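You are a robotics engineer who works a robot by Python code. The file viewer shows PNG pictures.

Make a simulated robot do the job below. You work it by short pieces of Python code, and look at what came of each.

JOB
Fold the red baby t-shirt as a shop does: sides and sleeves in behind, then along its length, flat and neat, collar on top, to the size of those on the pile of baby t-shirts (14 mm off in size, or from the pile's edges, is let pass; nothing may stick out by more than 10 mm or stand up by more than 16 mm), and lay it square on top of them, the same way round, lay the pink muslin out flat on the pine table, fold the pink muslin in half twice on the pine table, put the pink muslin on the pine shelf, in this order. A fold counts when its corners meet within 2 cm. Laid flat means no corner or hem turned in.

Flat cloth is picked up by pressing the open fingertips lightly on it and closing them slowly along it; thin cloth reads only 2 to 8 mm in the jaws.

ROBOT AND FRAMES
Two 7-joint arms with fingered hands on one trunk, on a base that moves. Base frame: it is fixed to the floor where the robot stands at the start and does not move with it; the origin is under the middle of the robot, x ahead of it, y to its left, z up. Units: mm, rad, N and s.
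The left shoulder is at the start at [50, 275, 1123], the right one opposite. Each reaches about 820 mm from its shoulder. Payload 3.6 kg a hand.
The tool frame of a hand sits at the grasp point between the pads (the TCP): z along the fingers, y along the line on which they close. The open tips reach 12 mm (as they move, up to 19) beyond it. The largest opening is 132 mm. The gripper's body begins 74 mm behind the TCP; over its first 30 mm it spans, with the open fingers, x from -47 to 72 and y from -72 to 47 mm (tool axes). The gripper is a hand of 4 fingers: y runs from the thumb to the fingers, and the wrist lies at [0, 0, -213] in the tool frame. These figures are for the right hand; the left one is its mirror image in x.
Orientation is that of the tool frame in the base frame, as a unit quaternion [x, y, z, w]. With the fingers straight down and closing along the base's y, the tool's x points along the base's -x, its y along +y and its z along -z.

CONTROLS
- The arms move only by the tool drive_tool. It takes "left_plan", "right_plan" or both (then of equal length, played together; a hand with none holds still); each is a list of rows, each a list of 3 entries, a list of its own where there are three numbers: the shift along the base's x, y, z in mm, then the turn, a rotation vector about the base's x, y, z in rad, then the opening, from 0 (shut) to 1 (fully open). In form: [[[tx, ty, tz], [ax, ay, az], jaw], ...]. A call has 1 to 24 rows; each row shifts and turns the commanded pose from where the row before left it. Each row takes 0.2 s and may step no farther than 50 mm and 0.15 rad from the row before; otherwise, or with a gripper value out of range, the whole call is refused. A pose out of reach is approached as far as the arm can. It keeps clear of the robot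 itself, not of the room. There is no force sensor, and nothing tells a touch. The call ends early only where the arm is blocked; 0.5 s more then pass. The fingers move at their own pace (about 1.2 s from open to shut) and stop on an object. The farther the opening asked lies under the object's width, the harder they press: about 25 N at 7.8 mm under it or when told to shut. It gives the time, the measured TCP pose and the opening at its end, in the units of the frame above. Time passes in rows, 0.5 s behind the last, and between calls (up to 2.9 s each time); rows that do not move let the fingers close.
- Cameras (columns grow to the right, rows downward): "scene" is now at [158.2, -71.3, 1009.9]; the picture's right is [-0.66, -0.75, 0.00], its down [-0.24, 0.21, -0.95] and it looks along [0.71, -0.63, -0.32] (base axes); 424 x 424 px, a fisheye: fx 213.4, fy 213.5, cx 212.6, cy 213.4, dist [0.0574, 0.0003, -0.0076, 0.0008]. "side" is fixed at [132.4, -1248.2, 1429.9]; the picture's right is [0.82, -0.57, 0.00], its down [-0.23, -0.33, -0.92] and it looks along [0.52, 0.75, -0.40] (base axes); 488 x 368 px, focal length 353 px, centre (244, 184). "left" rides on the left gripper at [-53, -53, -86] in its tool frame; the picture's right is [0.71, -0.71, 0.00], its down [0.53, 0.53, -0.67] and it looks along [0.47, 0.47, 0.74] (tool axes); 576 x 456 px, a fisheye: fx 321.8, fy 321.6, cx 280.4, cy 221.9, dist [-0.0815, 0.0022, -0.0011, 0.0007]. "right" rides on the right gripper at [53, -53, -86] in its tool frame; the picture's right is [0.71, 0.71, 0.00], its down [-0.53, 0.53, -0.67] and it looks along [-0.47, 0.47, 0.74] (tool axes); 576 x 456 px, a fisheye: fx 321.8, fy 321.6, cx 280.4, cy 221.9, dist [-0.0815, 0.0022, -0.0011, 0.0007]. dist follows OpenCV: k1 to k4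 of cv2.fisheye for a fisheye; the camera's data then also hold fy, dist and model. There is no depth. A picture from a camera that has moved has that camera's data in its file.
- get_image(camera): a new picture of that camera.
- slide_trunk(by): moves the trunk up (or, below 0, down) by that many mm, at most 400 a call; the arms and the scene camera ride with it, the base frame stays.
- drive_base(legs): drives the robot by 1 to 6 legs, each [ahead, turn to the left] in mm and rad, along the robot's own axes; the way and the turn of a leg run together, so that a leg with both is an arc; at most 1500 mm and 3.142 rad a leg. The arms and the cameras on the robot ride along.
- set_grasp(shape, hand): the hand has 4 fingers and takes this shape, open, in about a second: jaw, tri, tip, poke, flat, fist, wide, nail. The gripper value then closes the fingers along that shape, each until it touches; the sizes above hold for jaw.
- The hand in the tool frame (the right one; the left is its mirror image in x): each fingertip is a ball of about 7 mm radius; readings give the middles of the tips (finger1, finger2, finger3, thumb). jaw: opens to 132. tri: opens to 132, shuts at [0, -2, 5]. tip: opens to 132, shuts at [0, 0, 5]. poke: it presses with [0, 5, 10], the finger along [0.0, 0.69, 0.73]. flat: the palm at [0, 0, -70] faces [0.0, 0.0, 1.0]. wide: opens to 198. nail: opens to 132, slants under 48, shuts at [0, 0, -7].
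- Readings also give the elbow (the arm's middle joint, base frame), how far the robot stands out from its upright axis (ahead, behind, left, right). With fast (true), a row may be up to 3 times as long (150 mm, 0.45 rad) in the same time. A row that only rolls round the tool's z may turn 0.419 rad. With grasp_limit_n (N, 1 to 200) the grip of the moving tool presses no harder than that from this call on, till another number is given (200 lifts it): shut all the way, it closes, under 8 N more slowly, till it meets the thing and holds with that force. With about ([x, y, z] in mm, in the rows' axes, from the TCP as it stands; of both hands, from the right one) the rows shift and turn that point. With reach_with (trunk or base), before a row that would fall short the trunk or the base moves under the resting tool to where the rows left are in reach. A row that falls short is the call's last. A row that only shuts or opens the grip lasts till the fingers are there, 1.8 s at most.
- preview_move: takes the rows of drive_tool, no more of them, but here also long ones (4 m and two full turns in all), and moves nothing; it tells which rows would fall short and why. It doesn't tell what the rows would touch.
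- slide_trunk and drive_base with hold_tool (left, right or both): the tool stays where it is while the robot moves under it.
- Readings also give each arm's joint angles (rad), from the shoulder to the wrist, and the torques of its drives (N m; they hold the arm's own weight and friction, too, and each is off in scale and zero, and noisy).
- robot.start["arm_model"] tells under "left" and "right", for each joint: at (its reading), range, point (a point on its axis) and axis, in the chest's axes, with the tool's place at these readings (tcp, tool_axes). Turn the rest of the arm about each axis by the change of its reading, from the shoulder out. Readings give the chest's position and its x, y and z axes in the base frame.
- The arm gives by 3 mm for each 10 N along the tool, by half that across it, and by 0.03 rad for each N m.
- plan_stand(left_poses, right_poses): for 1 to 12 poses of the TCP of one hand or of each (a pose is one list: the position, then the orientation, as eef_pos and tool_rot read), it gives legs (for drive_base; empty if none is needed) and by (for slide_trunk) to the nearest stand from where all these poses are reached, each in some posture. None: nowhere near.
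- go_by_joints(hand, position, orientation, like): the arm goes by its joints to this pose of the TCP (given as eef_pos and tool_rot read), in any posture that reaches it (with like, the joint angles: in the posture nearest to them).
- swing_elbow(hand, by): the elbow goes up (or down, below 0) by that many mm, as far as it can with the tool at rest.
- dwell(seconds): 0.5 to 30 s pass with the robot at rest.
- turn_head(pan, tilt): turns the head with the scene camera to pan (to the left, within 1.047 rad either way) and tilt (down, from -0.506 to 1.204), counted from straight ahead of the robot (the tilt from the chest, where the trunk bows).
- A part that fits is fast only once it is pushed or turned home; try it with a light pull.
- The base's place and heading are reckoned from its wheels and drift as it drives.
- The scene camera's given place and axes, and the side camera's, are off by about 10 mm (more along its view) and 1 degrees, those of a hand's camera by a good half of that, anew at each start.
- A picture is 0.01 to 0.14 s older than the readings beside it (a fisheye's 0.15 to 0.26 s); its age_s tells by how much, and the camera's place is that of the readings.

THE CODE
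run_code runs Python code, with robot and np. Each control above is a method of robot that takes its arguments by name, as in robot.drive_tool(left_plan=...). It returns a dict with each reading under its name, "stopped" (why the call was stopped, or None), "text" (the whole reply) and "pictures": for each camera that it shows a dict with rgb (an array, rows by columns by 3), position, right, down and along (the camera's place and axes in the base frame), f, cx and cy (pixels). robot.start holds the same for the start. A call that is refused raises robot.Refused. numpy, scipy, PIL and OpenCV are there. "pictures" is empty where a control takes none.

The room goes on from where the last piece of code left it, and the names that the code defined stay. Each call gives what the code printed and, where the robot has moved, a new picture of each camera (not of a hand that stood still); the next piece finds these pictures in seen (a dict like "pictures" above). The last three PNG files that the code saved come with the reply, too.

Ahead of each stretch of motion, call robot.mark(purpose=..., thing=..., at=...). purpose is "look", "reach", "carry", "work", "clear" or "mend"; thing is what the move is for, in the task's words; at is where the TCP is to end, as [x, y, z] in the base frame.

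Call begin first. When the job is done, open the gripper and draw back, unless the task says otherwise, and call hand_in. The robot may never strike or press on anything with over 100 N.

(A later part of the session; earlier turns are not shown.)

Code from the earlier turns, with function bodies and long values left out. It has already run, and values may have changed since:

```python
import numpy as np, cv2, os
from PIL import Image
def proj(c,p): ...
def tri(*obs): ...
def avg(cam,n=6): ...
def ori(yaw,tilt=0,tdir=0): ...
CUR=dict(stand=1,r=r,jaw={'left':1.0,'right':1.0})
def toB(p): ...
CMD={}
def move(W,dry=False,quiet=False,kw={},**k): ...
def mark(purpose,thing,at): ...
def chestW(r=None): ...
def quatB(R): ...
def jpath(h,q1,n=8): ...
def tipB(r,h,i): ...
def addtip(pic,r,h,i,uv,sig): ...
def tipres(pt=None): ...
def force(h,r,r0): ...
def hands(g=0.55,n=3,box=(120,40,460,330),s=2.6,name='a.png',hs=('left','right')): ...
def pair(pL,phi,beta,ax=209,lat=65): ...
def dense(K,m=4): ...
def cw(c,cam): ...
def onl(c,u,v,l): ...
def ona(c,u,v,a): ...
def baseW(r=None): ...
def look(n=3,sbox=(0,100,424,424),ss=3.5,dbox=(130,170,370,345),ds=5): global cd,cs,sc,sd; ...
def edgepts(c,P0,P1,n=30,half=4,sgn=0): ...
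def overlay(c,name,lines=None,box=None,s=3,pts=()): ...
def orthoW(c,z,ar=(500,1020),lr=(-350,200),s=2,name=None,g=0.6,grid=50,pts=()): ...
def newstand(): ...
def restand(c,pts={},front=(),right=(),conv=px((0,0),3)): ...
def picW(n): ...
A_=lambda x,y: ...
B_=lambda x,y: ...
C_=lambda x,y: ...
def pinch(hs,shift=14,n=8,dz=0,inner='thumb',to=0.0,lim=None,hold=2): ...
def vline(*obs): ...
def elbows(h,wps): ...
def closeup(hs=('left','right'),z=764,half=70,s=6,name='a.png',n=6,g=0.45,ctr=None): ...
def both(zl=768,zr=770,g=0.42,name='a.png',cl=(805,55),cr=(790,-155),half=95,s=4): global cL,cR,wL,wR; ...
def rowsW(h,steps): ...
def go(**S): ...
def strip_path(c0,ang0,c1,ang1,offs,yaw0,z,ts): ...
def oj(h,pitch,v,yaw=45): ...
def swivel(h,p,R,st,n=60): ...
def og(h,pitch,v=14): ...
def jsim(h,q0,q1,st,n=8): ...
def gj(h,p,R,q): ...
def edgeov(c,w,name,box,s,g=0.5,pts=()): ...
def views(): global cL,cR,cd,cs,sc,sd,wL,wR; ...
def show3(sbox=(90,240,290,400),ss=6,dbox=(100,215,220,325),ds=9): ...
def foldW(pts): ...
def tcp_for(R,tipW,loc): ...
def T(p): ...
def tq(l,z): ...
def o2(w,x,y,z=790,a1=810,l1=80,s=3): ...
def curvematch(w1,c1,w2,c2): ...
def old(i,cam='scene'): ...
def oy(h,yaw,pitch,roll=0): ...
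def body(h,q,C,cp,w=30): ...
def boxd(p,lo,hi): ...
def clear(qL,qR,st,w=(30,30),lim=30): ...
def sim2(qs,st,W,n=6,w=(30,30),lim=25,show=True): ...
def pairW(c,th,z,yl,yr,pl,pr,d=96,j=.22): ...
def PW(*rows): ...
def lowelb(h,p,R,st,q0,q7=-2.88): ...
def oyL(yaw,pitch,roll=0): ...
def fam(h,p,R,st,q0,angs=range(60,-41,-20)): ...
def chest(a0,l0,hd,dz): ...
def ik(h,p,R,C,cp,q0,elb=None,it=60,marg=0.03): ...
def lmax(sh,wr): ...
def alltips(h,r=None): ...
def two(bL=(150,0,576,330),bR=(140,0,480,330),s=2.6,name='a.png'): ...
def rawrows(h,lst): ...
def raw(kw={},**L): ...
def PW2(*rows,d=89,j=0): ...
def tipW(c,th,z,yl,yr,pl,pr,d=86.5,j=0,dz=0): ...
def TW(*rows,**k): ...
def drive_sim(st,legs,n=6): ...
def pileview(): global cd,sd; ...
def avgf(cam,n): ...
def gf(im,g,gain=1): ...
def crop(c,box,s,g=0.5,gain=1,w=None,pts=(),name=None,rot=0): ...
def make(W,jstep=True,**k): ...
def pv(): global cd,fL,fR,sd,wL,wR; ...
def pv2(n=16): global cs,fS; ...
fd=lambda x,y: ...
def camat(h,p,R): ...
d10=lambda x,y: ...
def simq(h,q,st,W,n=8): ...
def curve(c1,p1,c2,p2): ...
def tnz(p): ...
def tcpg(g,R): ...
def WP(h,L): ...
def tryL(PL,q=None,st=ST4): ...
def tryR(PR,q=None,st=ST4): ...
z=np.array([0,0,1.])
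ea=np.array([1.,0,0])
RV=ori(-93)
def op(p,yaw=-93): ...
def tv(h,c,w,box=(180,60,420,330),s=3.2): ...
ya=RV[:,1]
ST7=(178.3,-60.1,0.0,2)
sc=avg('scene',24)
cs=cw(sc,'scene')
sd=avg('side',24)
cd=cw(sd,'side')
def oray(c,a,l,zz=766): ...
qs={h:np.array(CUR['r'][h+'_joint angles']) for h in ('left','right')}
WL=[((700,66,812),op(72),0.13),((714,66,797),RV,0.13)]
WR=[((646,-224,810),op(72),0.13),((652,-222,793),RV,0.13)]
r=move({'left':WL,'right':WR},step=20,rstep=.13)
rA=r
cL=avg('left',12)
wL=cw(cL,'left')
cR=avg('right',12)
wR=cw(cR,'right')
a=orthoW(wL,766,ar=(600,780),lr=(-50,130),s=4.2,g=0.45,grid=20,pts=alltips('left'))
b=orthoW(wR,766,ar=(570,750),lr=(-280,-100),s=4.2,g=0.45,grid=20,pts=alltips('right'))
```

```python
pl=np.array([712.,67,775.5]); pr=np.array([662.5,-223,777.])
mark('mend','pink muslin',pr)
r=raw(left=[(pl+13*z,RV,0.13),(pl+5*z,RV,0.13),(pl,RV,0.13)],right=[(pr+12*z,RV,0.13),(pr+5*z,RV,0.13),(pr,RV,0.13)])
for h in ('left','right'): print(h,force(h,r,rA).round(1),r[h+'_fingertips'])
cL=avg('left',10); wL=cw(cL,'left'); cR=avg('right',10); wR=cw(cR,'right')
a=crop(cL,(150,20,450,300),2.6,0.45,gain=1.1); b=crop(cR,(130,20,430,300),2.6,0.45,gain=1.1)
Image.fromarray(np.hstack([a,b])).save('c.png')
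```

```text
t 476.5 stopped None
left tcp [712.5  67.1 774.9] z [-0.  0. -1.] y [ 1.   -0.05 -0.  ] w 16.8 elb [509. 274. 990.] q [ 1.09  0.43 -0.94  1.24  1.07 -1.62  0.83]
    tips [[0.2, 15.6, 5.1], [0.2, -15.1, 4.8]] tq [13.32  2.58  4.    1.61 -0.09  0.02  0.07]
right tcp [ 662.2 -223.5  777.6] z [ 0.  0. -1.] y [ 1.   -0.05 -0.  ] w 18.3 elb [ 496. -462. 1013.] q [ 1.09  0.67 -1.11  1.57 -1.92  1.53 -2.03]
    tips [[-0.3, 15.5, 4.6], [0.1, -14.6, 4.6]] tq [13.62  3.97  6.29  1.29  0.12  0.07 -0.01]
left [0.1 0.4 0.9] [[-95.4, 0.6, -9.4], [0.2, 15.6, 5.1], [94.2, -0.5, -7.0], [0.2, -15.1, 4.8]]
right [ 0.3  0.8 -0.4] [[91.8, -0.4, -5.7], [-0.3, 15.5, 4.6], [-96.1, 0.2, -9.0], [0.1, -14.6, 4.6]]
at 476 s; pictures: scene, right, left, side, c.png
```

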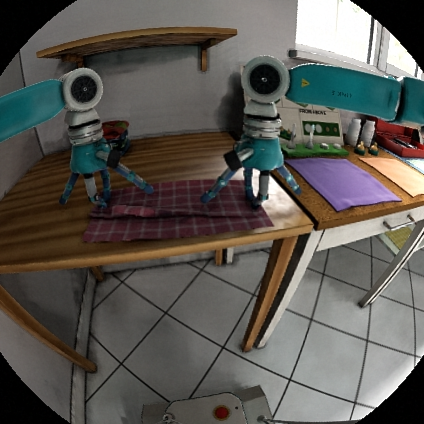

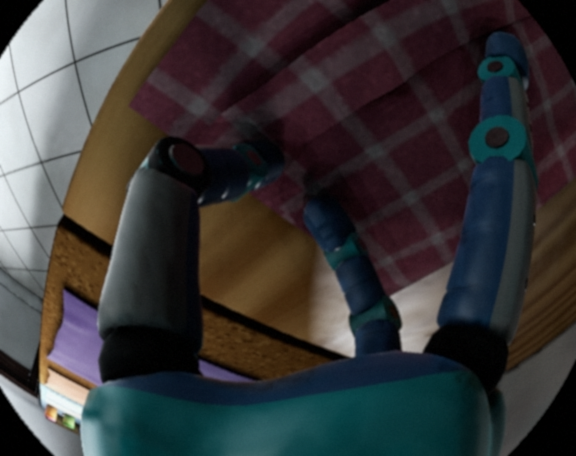

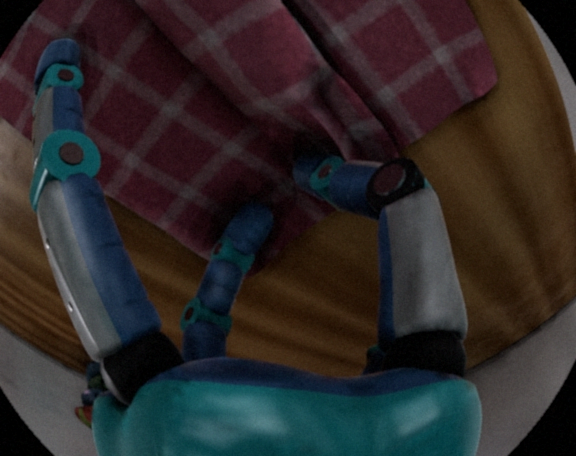

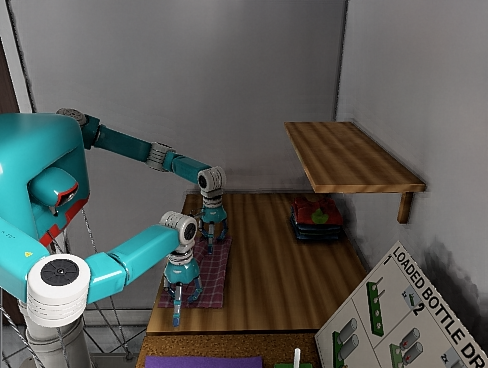

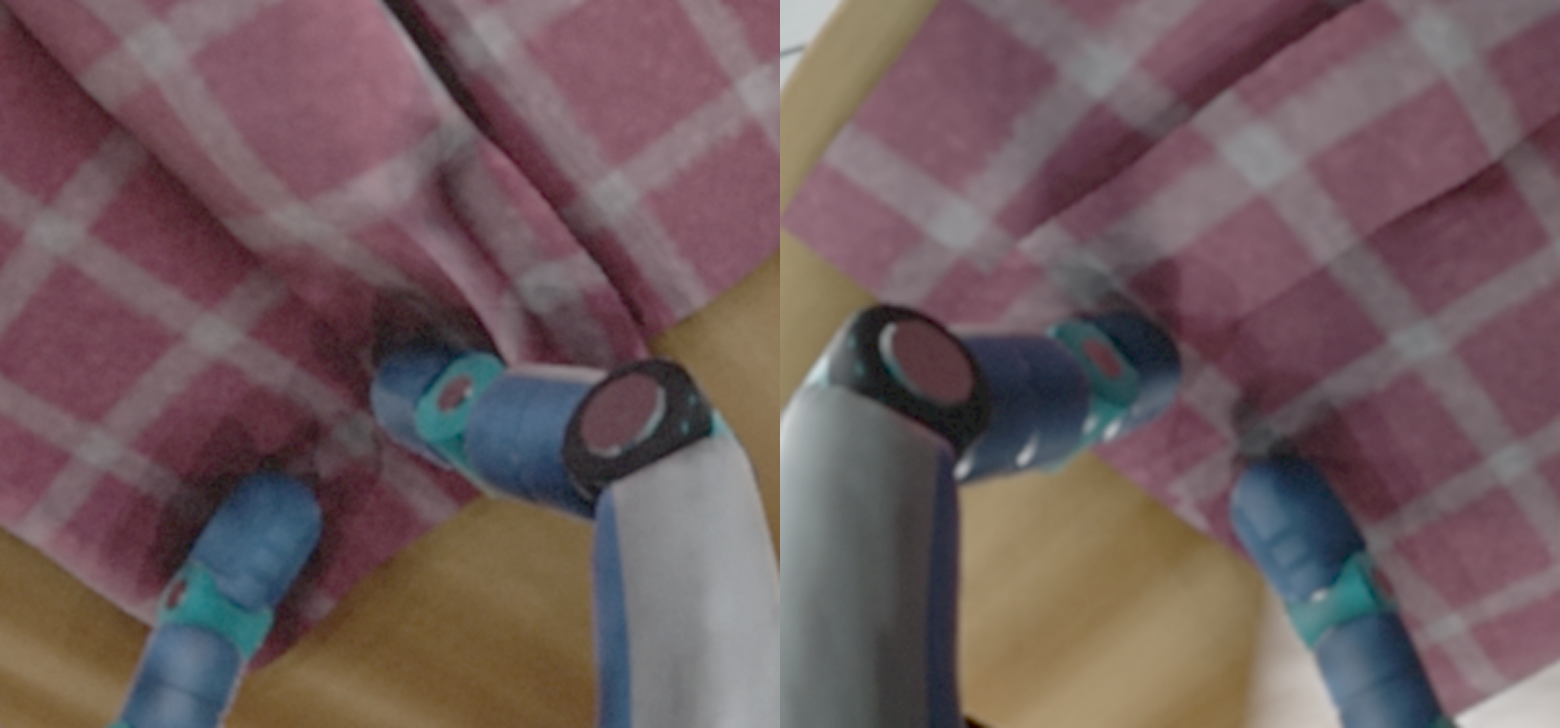

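```python
pl=np.array([711.,67,773.3]); pr=np.array([662.5,-223,773.5])
r=raw(left=[(pl,RV,0.13)],right=[(pr,RV,0.13)])
for h in ('left','right'): print(h,force(h,r,rA).round(1),r[h+'_fingertips'])
cL=avg('left',10); wL=cw(cL,'left'); cR=avg('right',10); wR=cw(cR,'right')
a=crop(cL,(150,20,450,300),2.6,0.45,gain=1.1); b=crop(cR,(130,20,430,300),2.6,0.45,gain=1.1)
Image.fromarray(np.hstack([a,b])).save('c.png')
```

```text
t 477.1 stopped None
left tcp [711.3  67.3 773.3] z [-0.  0. -1.] y [ 1.   -0.05 -0.  ] w 16.5 elb [508. 275. 989.] q [ 1.09  0.43 -0.94  1.24  1.07 -1.62  0.83]
    tips [[0.2, 15.6, 5.1], [0.2, -15.1, 4.8]] tq [13.84  2.41  4.09  1.08 -0.03 -0.06 -0.02]
right tcp [ 662.2 -223.4  775.6] z [ 0.  0. -1.] y [ 1.   -0.05 -0.  ] w 18.6 elb [ 496. -461. 1012.] q [ 1.09  0.67 -1.12  1.57 -1.92  1.52 -2.03]
    tips [[-0.3, 15.5, 4.6], [0.1, -14.6, 4.6]] tq [12.63  2.77  5.63  0.66  0.   -0.03 -0.08]
left [-0.7  0.7  0.8] [[-95.4, 0.6, -9.4], [0.2, 15.6, 5.1], [94.2, -0.5, -7.0], [0.2, -15.1, 4.8]]
right [-1.4 -1.1  3.9] [[91.8, -0.4, -5.7], [-0.3, 15.5, 4.6], [-96.1, 0.2, -9.0], [0.1, -14.6, 4.6]]
at 477 s; pictures: scene, side, c.png
```

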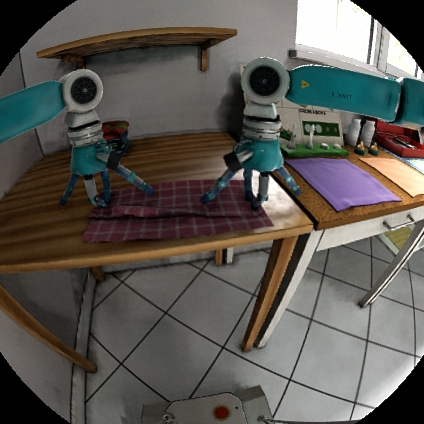

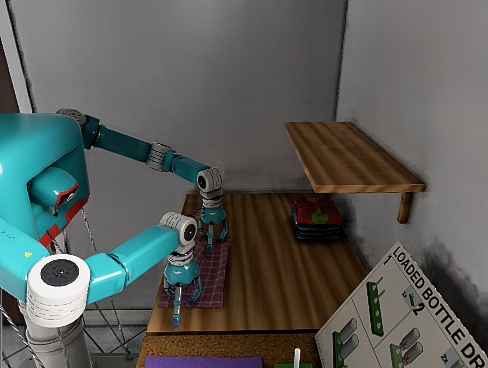

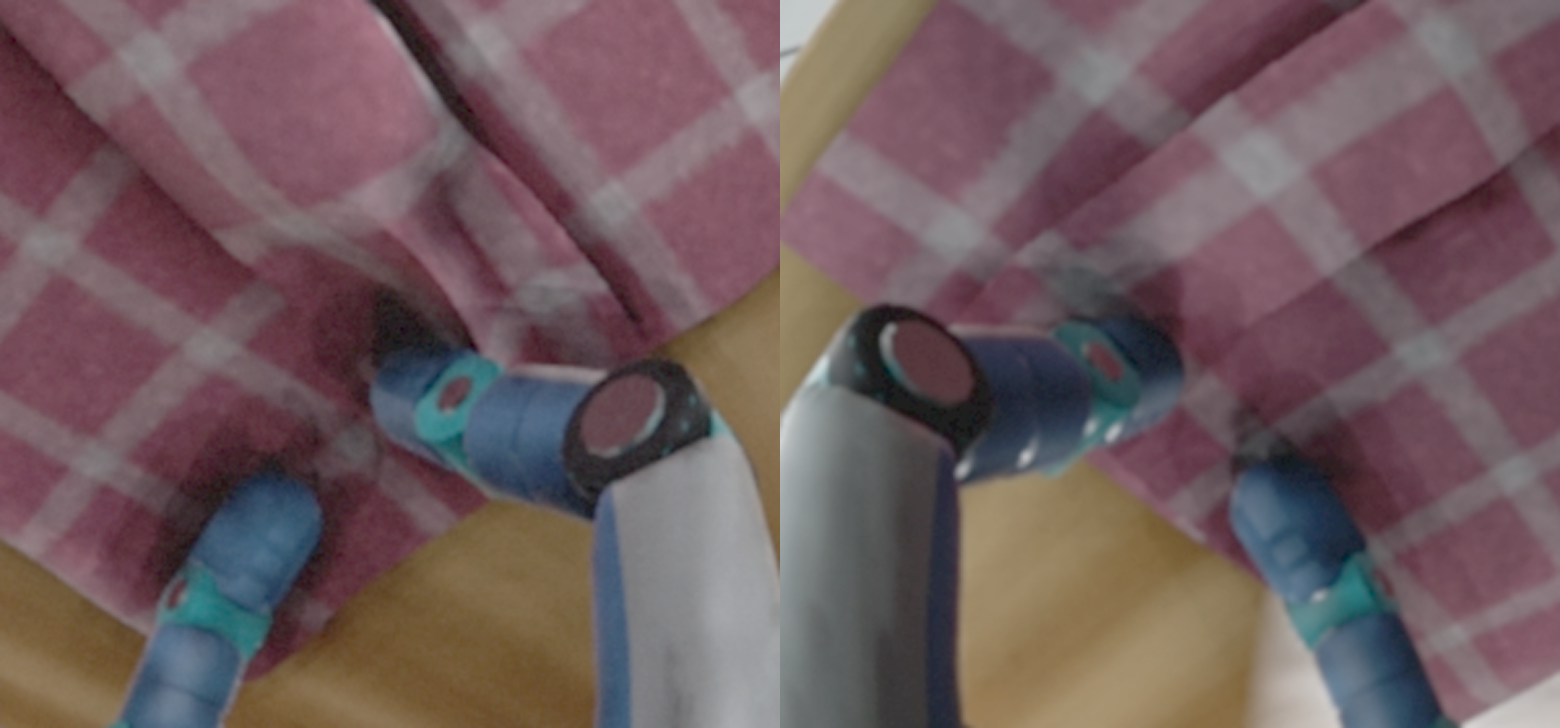

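```python
def spread(p0,j0,j1,n,R=RV,lat=0,pre=1):
    y=R[:,1]; L=[]
    for k in range(1,n+2):
        u=min(k,n)/n; uj=max(k-1,0)/n
        L.append((p0-y*(j1-j0)*66*u+np.array([0,lat*u,0]),R,j0+(j1-j0)*uj))
    return L
pl=np.array([711.,67,771.5])
mark('mend','pink muslin',pr-16*ea)
L_=[(pl,RV,0.13)]+spread(pl,0.13,0.46,4); R_l=[(pr,RV,0.13)]+spread(pr,0.13,0.37,4)
r=raw(left=L_,right=R_l)
for h in ('left','right'): print(h,force(h,r,rA).round(1),r[h+'_fingertips'])
views(); cL=avg('left',10); wL=cw(cL,'left'); cR=avg('right',10); wR=cw(cR,'right')
a=crop(cL,(150,0,480,300),2.35,0.45,gain=1.1); b=crop(cR,(100,0,430,300),2.35,0.45,gain=1.1)
Image.fromarray(np.hstack([a,b])).save('c.png')
crop(sc,(40,140,320,280),4.5,0.55,name='b.png')
```

```text
t 479.4 stopped None
left tcp [689.3  68.1 772.2] z [-0. -0. -1.] y [ 1.   -0.05 -0.  ] w 55.2 elb [501. 288. 980.] q [ 1.04  0.47 -0.94  1.37  1.06 -1.64  0.9 ]
    tips [[-0.9, 32.4, 5.8], [0.0, -34.3, 4.5]] tq [12.7   3.16  3.98  1.36  0.02 -0.1   0.07]
right tcp [ 647.  -221.9  775.2] z [ 0.    0.01 -1.  ] y [ 1.   -0.05  0.  ] w 42.9 elb [ 493. -468. 1010.] q [ 1.07  0.69 -1.12  1.64 -1.93  1.53 -1.98]
    tips [[-0.7, 26.0, 4.7], [-0.6, -29.2, 5.0]] tq [12.41  3.76  5.54  1.16  0.27  0.19 -0.06]
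left [ 0.6 -0.7  1.3] [[-95.0, 0.3, -7.6], [-0.9, 32.4, 5.8], [95.2, 0.2, -7.8], [0.0, -34.3, 4.5]]
right [1.1 0.9 1.8] [[95.4, -0.5, -8.5], [-0.7, 26.0, 4.7], [-96.1, 0.2, -9.0], [-0.6, -29.2, 5.0]]
at 480 s; pictures: scene, right, left, side, c.png, b.png
```

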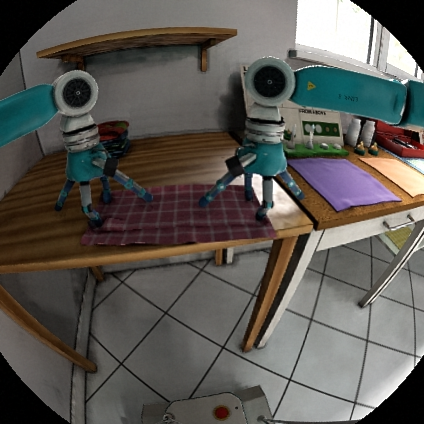

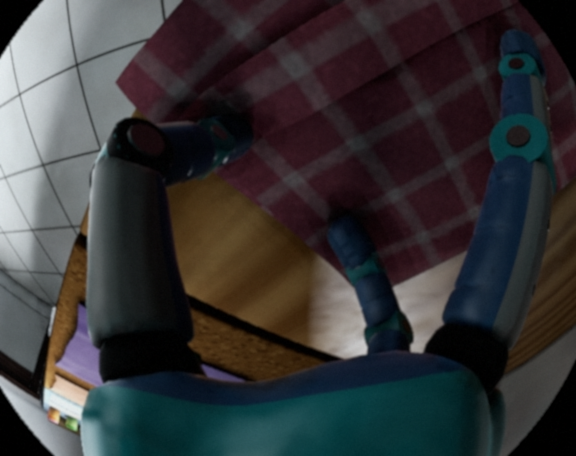

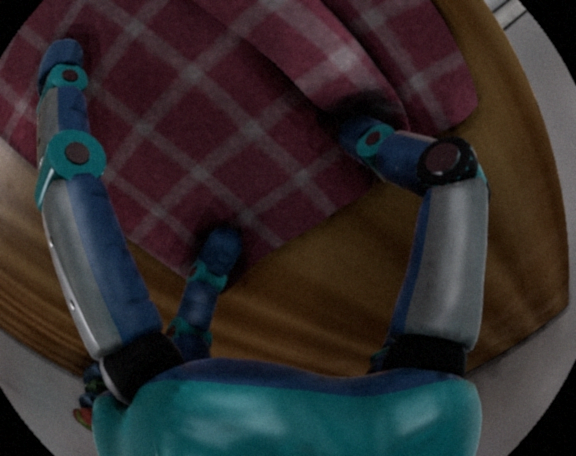

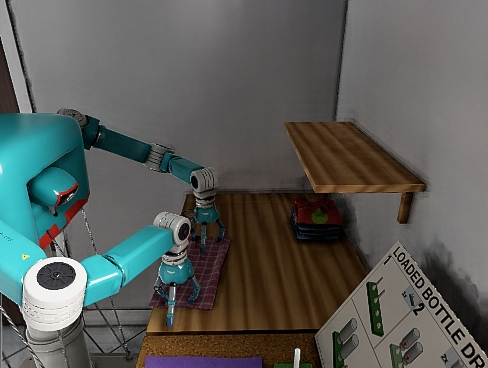

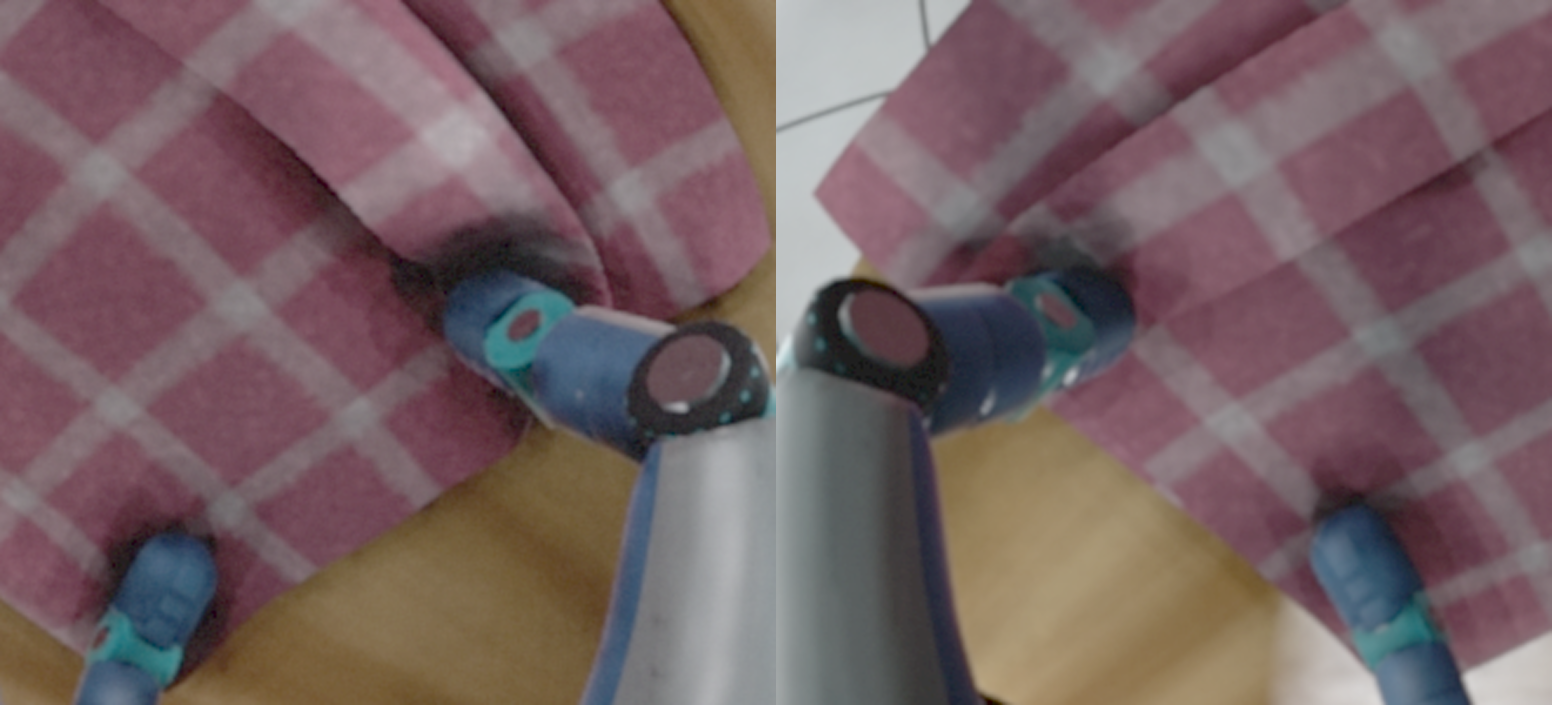

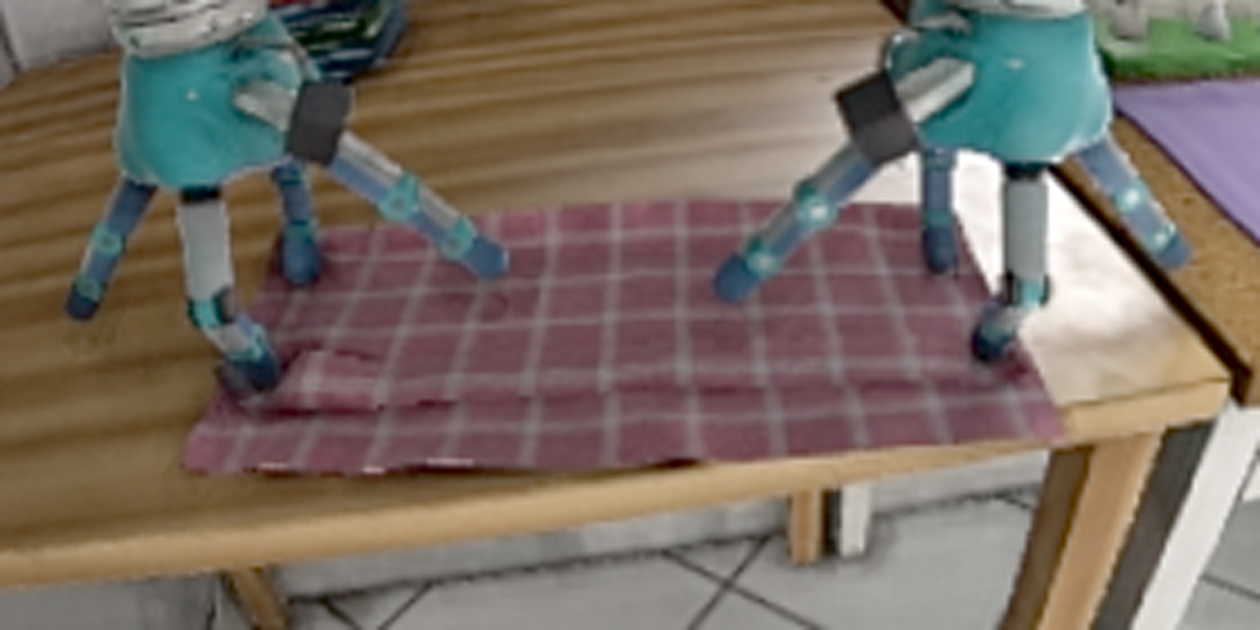

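```python
def spread2(h,j1,n,dz,bias,zc,frac=1.0):
    "open from the present gap; frac of the widening goes to the far tip; far tip kept dz lower"
    p0=CMD[h][0].copy(); p0[2]=zc; j0=CUR['jaw'][h]; L=[]
    Rj=lambda j: ori(-93,bias+np.degrees(dz/(14+132*j)),177)
    L.append((p0,Rj(j0),j0))
    for k in range(1,n+2):
        u=min(k,n)/n; uj=max(k-1,0)/n
        L.append((p0+ya*(j1-j0)*66*u*(2*frac-1),Rj(j0+(j1-j0)*u),j0+(j1-j0)*uj))
    return L
mark('mend','pink muslin',CMD['right'][0]+12*ea)
r=raw(left=spread2('left',0.64,3,1.0,0,770.4),right=spread2('right',0.55,3,1.3,1.0,772.3))
for h in ('left','right'): print(h,force(h,r,rA).round(1),r[h+'_fingertips'])
views(); cL=avg('left',10); wL=cw(cL,'left'); cR=avg('right',10); wR=cw(cR,'right')
a=crop(cL,(170,0,520,300),2.2,0.45,gain=1.1); b=crop(cR,(70,0,420,300),2.2,0.45,gain=1.1)
Image.fromarray(np.hstack([a,b])).save('c.png')
crop(sc,(40,140,320,280),4.5,0.55,name='b.png')
```

```text
t 481.6 stopped None
left tcp [702.4  67.3 771.8] z [-0.  0. -1.] y [ 1.   -0.05 -0.  ] w 72.0 elb [506. 279. 984.] q [ 1.07  0.45 -0.94  1.29  1.07 -1.63  0.86]
    tips [[0.1, 43.2, 3.4], [-0.3, -40.6, 5.4]] tq [11.65  1.95  3.13  0.8   0.26 -0.25 -0.04]
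right tcp [ 659.4 -222.9  775.7] z [-0.02  0.01 -1.  ] y [ 1.   -0.05 -0.02] w 66.9 elb [ 498. -460. 1012.] q [ 1.1   0.66 -1.12  1.56 -1.9   1.53 -2.04]
    tips [[0.0, 40.0, 4.1], [0.3, -39.7, 4.1]] tq [10.76  2.76  4.22  0.92  0.54  0.27 -0.04]
left [0.9 0.6 4.3] [[-93.9, 0.1, -6.8], [0.1, 43.2, 3.4], [93.5, 0.1, -7.6], [-0.3, -40.6, 5.4]]
right [ 1.7 -0.1  5.8] [[94.1, -0.7, -8.0], [0.0, 40.0, 4.1], [-95.8, 0.3, -7.6], [0.3, -39.7, 4.1]]
at 483 s; pictures: scene, right, left, side, c.png, b.png
```

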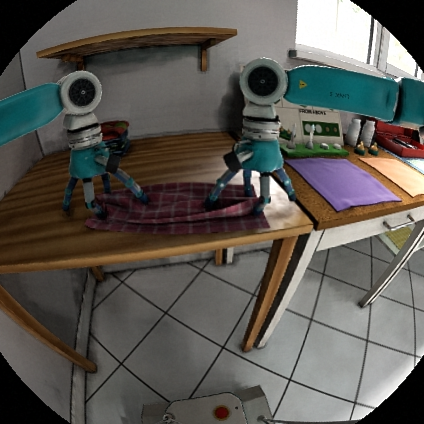

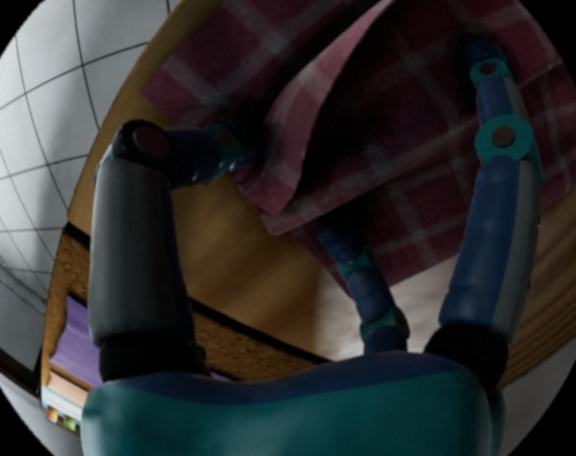

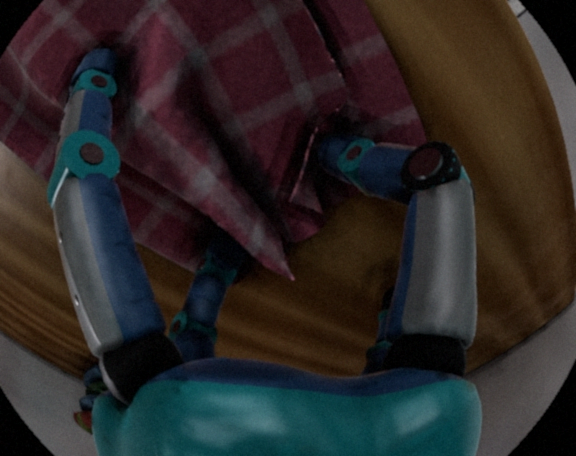

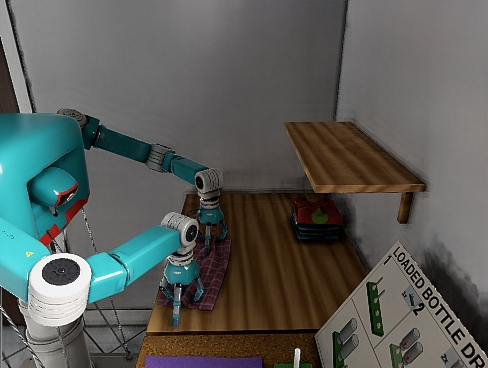

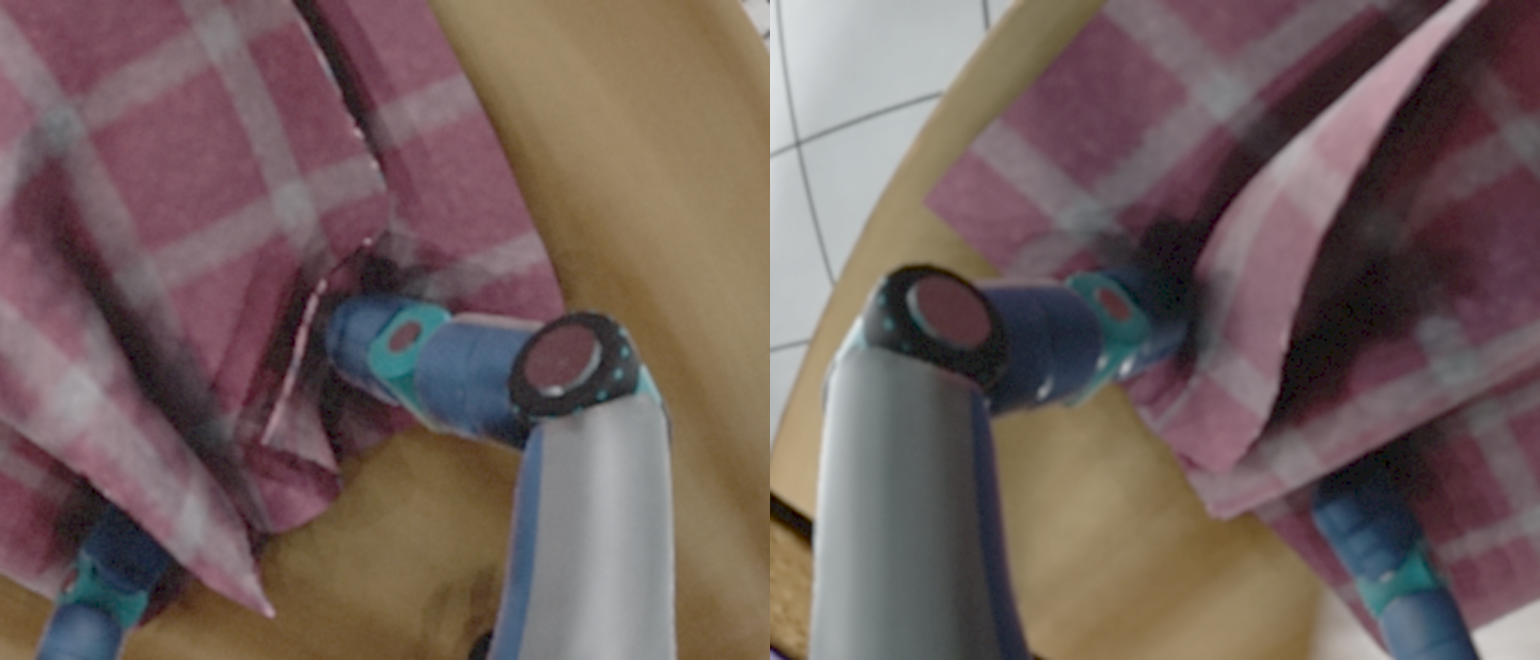

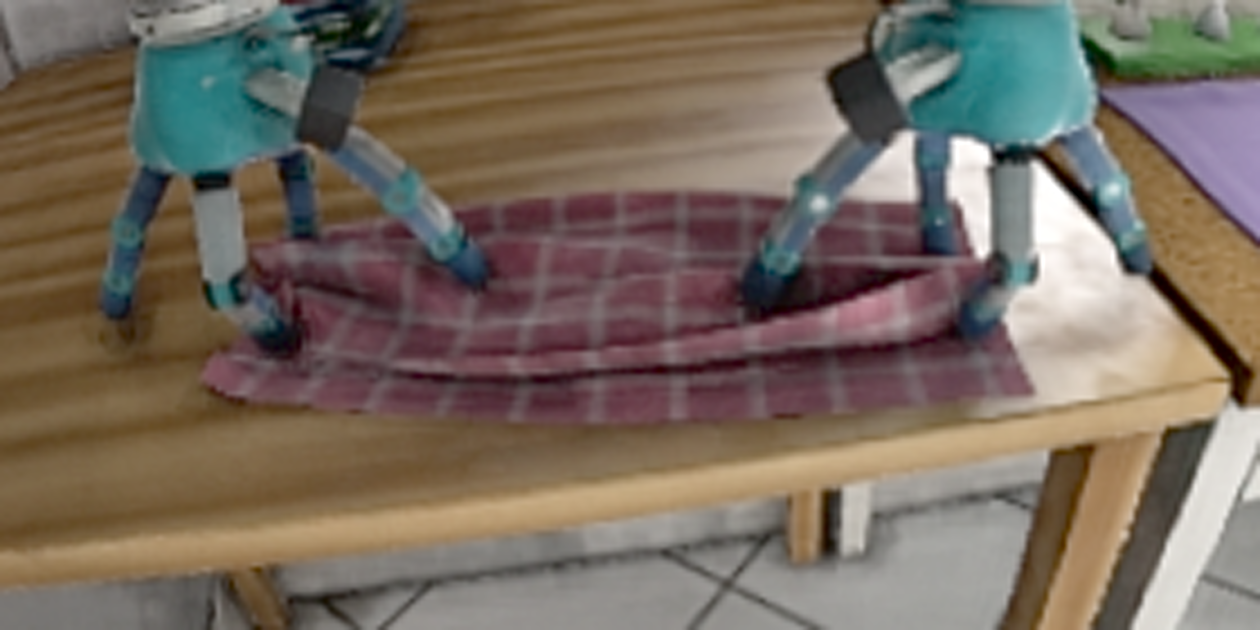

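```python
g=robot.get_image(camera='scene'); print(list(g.keys())); print(g['text'][:1500])
print(r['text'][:900])
sc=avg('scene',20); cs=cw(sc,'scene'); sd=avg('side',20); cd=cw(sd,'side'); cL=avg('left',16); wL=cw(cL,'left'); cR=avg('right',16); wR=cw(cR,'right')
a=crop(cL,(100,0,520,330),1.85,0.45,gain=1.1,w=wL,pts=alltips('left')); b=crop(cR,(100,0,520,330),1.85,0.45,gain=1.1,w=wR,pts=alltips('right'))
Image.fromarray(np.hstack([a,b])).save('a.png')
crop(sd,(130,200,250,335),8,0.6,name='b.png')
```

```text
['stopped', 'text', 'taken', 'pictures']
taken
t: 481.6
left_eef_pos: [619.0, -341.9, 771.8]
left_tool_rot: [0.897, 0.442, -0.001, -0.002]
left_gripper_width: 72.0
left_shape: tip
left_fingertips: [[-93.9, 0.1, -6.8], [0.1, 43.2, 3.4], [93.5, 0.1, -7.6], [-0.3, -40.6, 5.4]]
left_joint angles: [1.07, 0.445, -0.939, 1.29, 1.066, -1.63, 0.857]
left_joint torques: [11.65, 1.95, 3.13, 0.8, 0.26, -0.25, -0.04]
left_elbow: [577.0, -55.9, 984.1]
right_eef_pos: [418.9, -556.4, 775.7]
right_tool_rot: [0.897, 0.442, -0.003, -0.011]
right_gripper_width: 66.9
right_shape: tip
right_fingertips: [[94.1, -0.7, -8.0], [0.0, 40.0, 4.1], [-95.8, 0.3, -7.6], [0.3, -39.7, 4.1]]
right_joint angles: [1.096, 0.663, -1.119, 1.557, -1.895, 1.534, -2.037]
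right_joint torques: [10.76, 2.76, 4.22, 0.92, 0.54, 0.27, -0.04]
right_elbow: [151.2, -660.0, 1011.8]
left joints allow a turn about the tool's z of: [3.84, -2.793]
right joints allow a turn about the tool's
at 483 s; pictures: a.png, b.png
```

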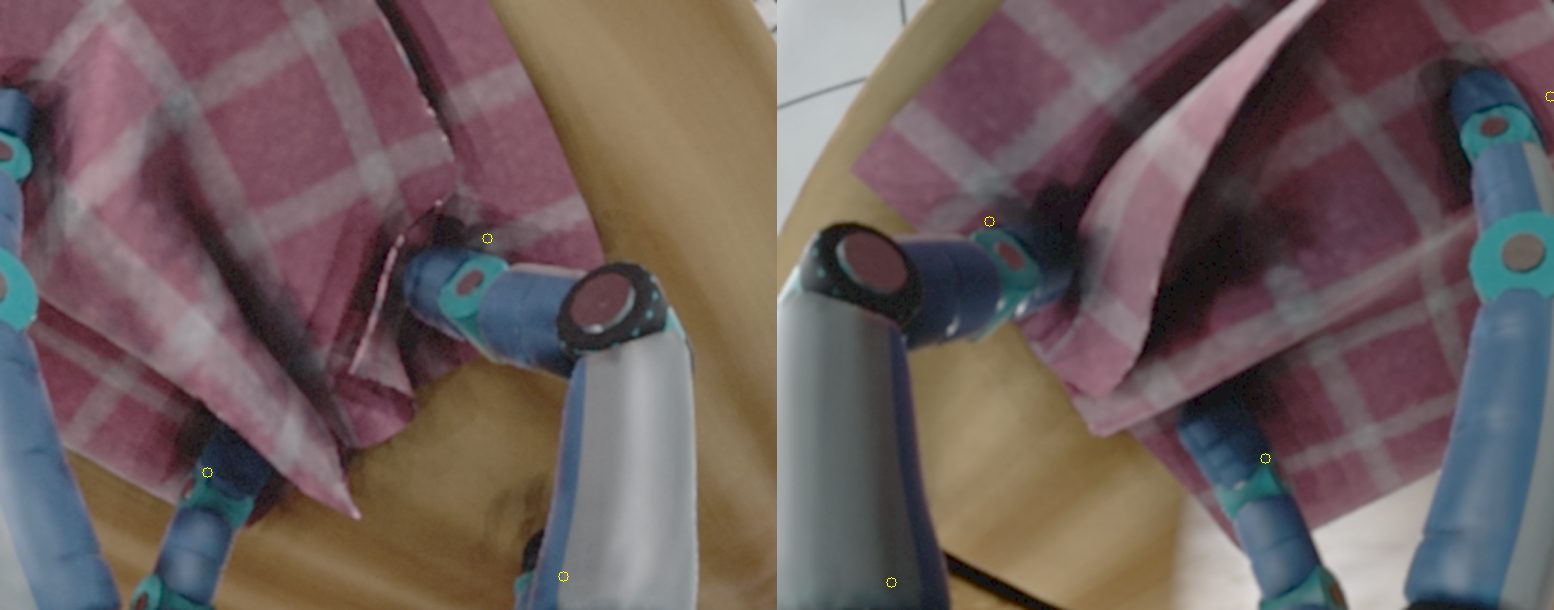

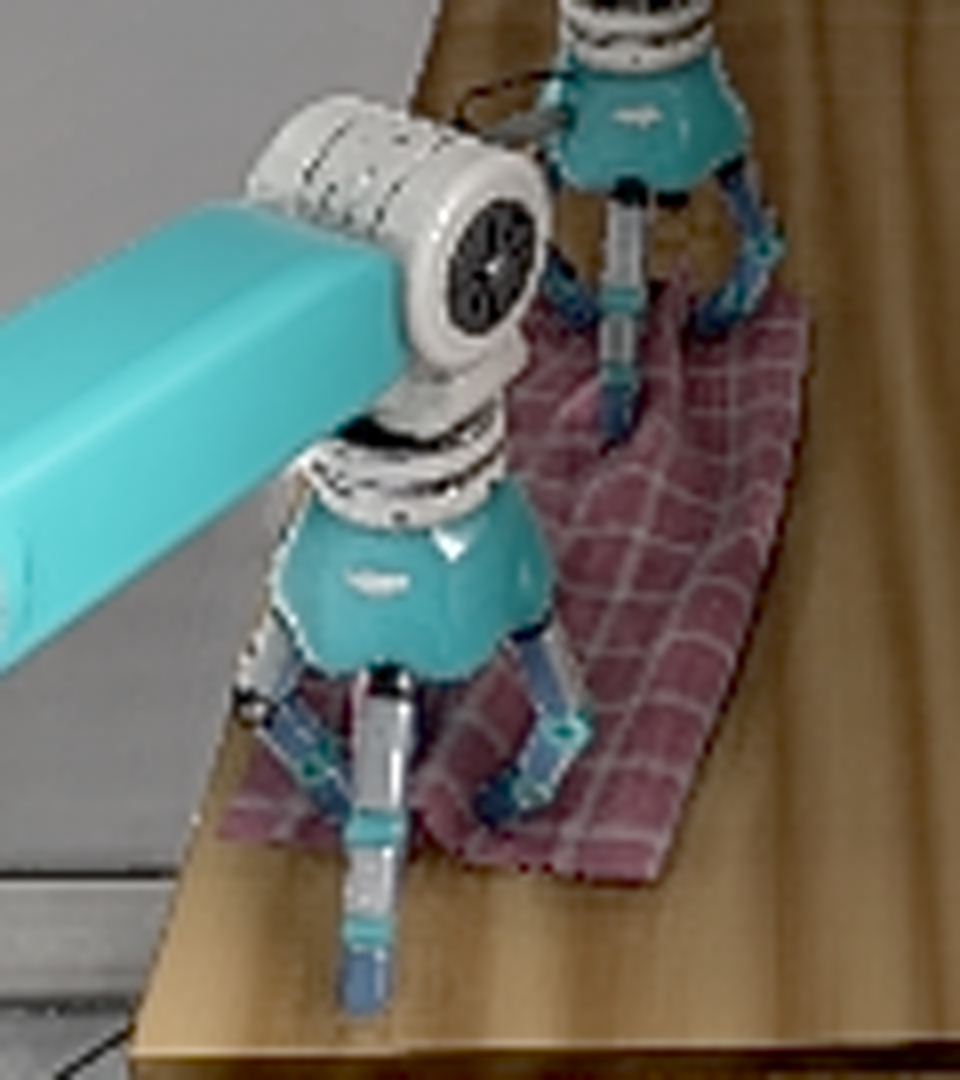

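```python
pl,Rl=CMD['left']; pr,Rr=CMD['right']
pl=pl-2*ea
mark('mend','pink muslin',pr+45*z)
r=raw(left=[(pl,RV,0.70),(pl,RV,0.70),(pl,RV,0.70),(pl+6*z,RV,0.70),(pl+22*z,RV,0.70),(pl+45*z,RV,0.70)],
      right=[(pr,Rr,0.66),(pr,Rr,0.66),(pr,Rr,0.66),(pr+7*z,Rr,0.66),(pr+22*z,RV,0.66),(pr+45*z,RV,0.66)])
sc=avg('scene',20); cs=cw(sc,'scene'); sd=avg('side',20); cd=cw(sd,'side'); cL=avg('left',16); wL=cw(cL,'left'); cR=avg('right',16); wR=cw(cR,'right')
a=orthoW(wL,764,ar=(560,800),lr=(-70,130),s=3.8,g=0.42); b=orthoW(wR,764,ar=(560,800),lr=(-270,-70),s=3.8,g=0.42)
Image.fromarray(np.hstack([a,b])).save('a.png')
crop(sc,(40,140,320,280),4.5,0.55,name='b.png')
crop(sd,(130,200,250,335),8,0.6,name='c.png')
```

```text
t 484.8 stopped None
left tcp [699.9  67.6 815.6] z [-0. -0. -1.] y [ 1.   -0.05 -0.  ] w 95.1 elb [ 513.  288. 1004.] q [ 1.12  0.49 -0.92  1.37  1.13 -1.71  0.91]
    tips [[-0.3, 53.7, 4.9], [0.1, -52.8, 4.6]] tq [13.61  2.47  4.59  1.06 -0.03 -0.04  0.  ]
right tcp [ 657.9 -223.3  818. ] z [-0.  0. -1.] y [ 1.   -0.05 -0.  ] w 88.8 elb [ 501. -466. 1030.] q [ 1.14  0.7  -1.07  1.64 -1.86  1.61 -2.  ]
    tips [[0.1, 50.6, 5.3], [-0.5, -49.7, 5.3]] tq [13.41  3.42  6.33  0.67  0.1   0.05 -0.02]
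at 485 s; pictures: scene, right, left, side, a.png, b.png, c.png
```

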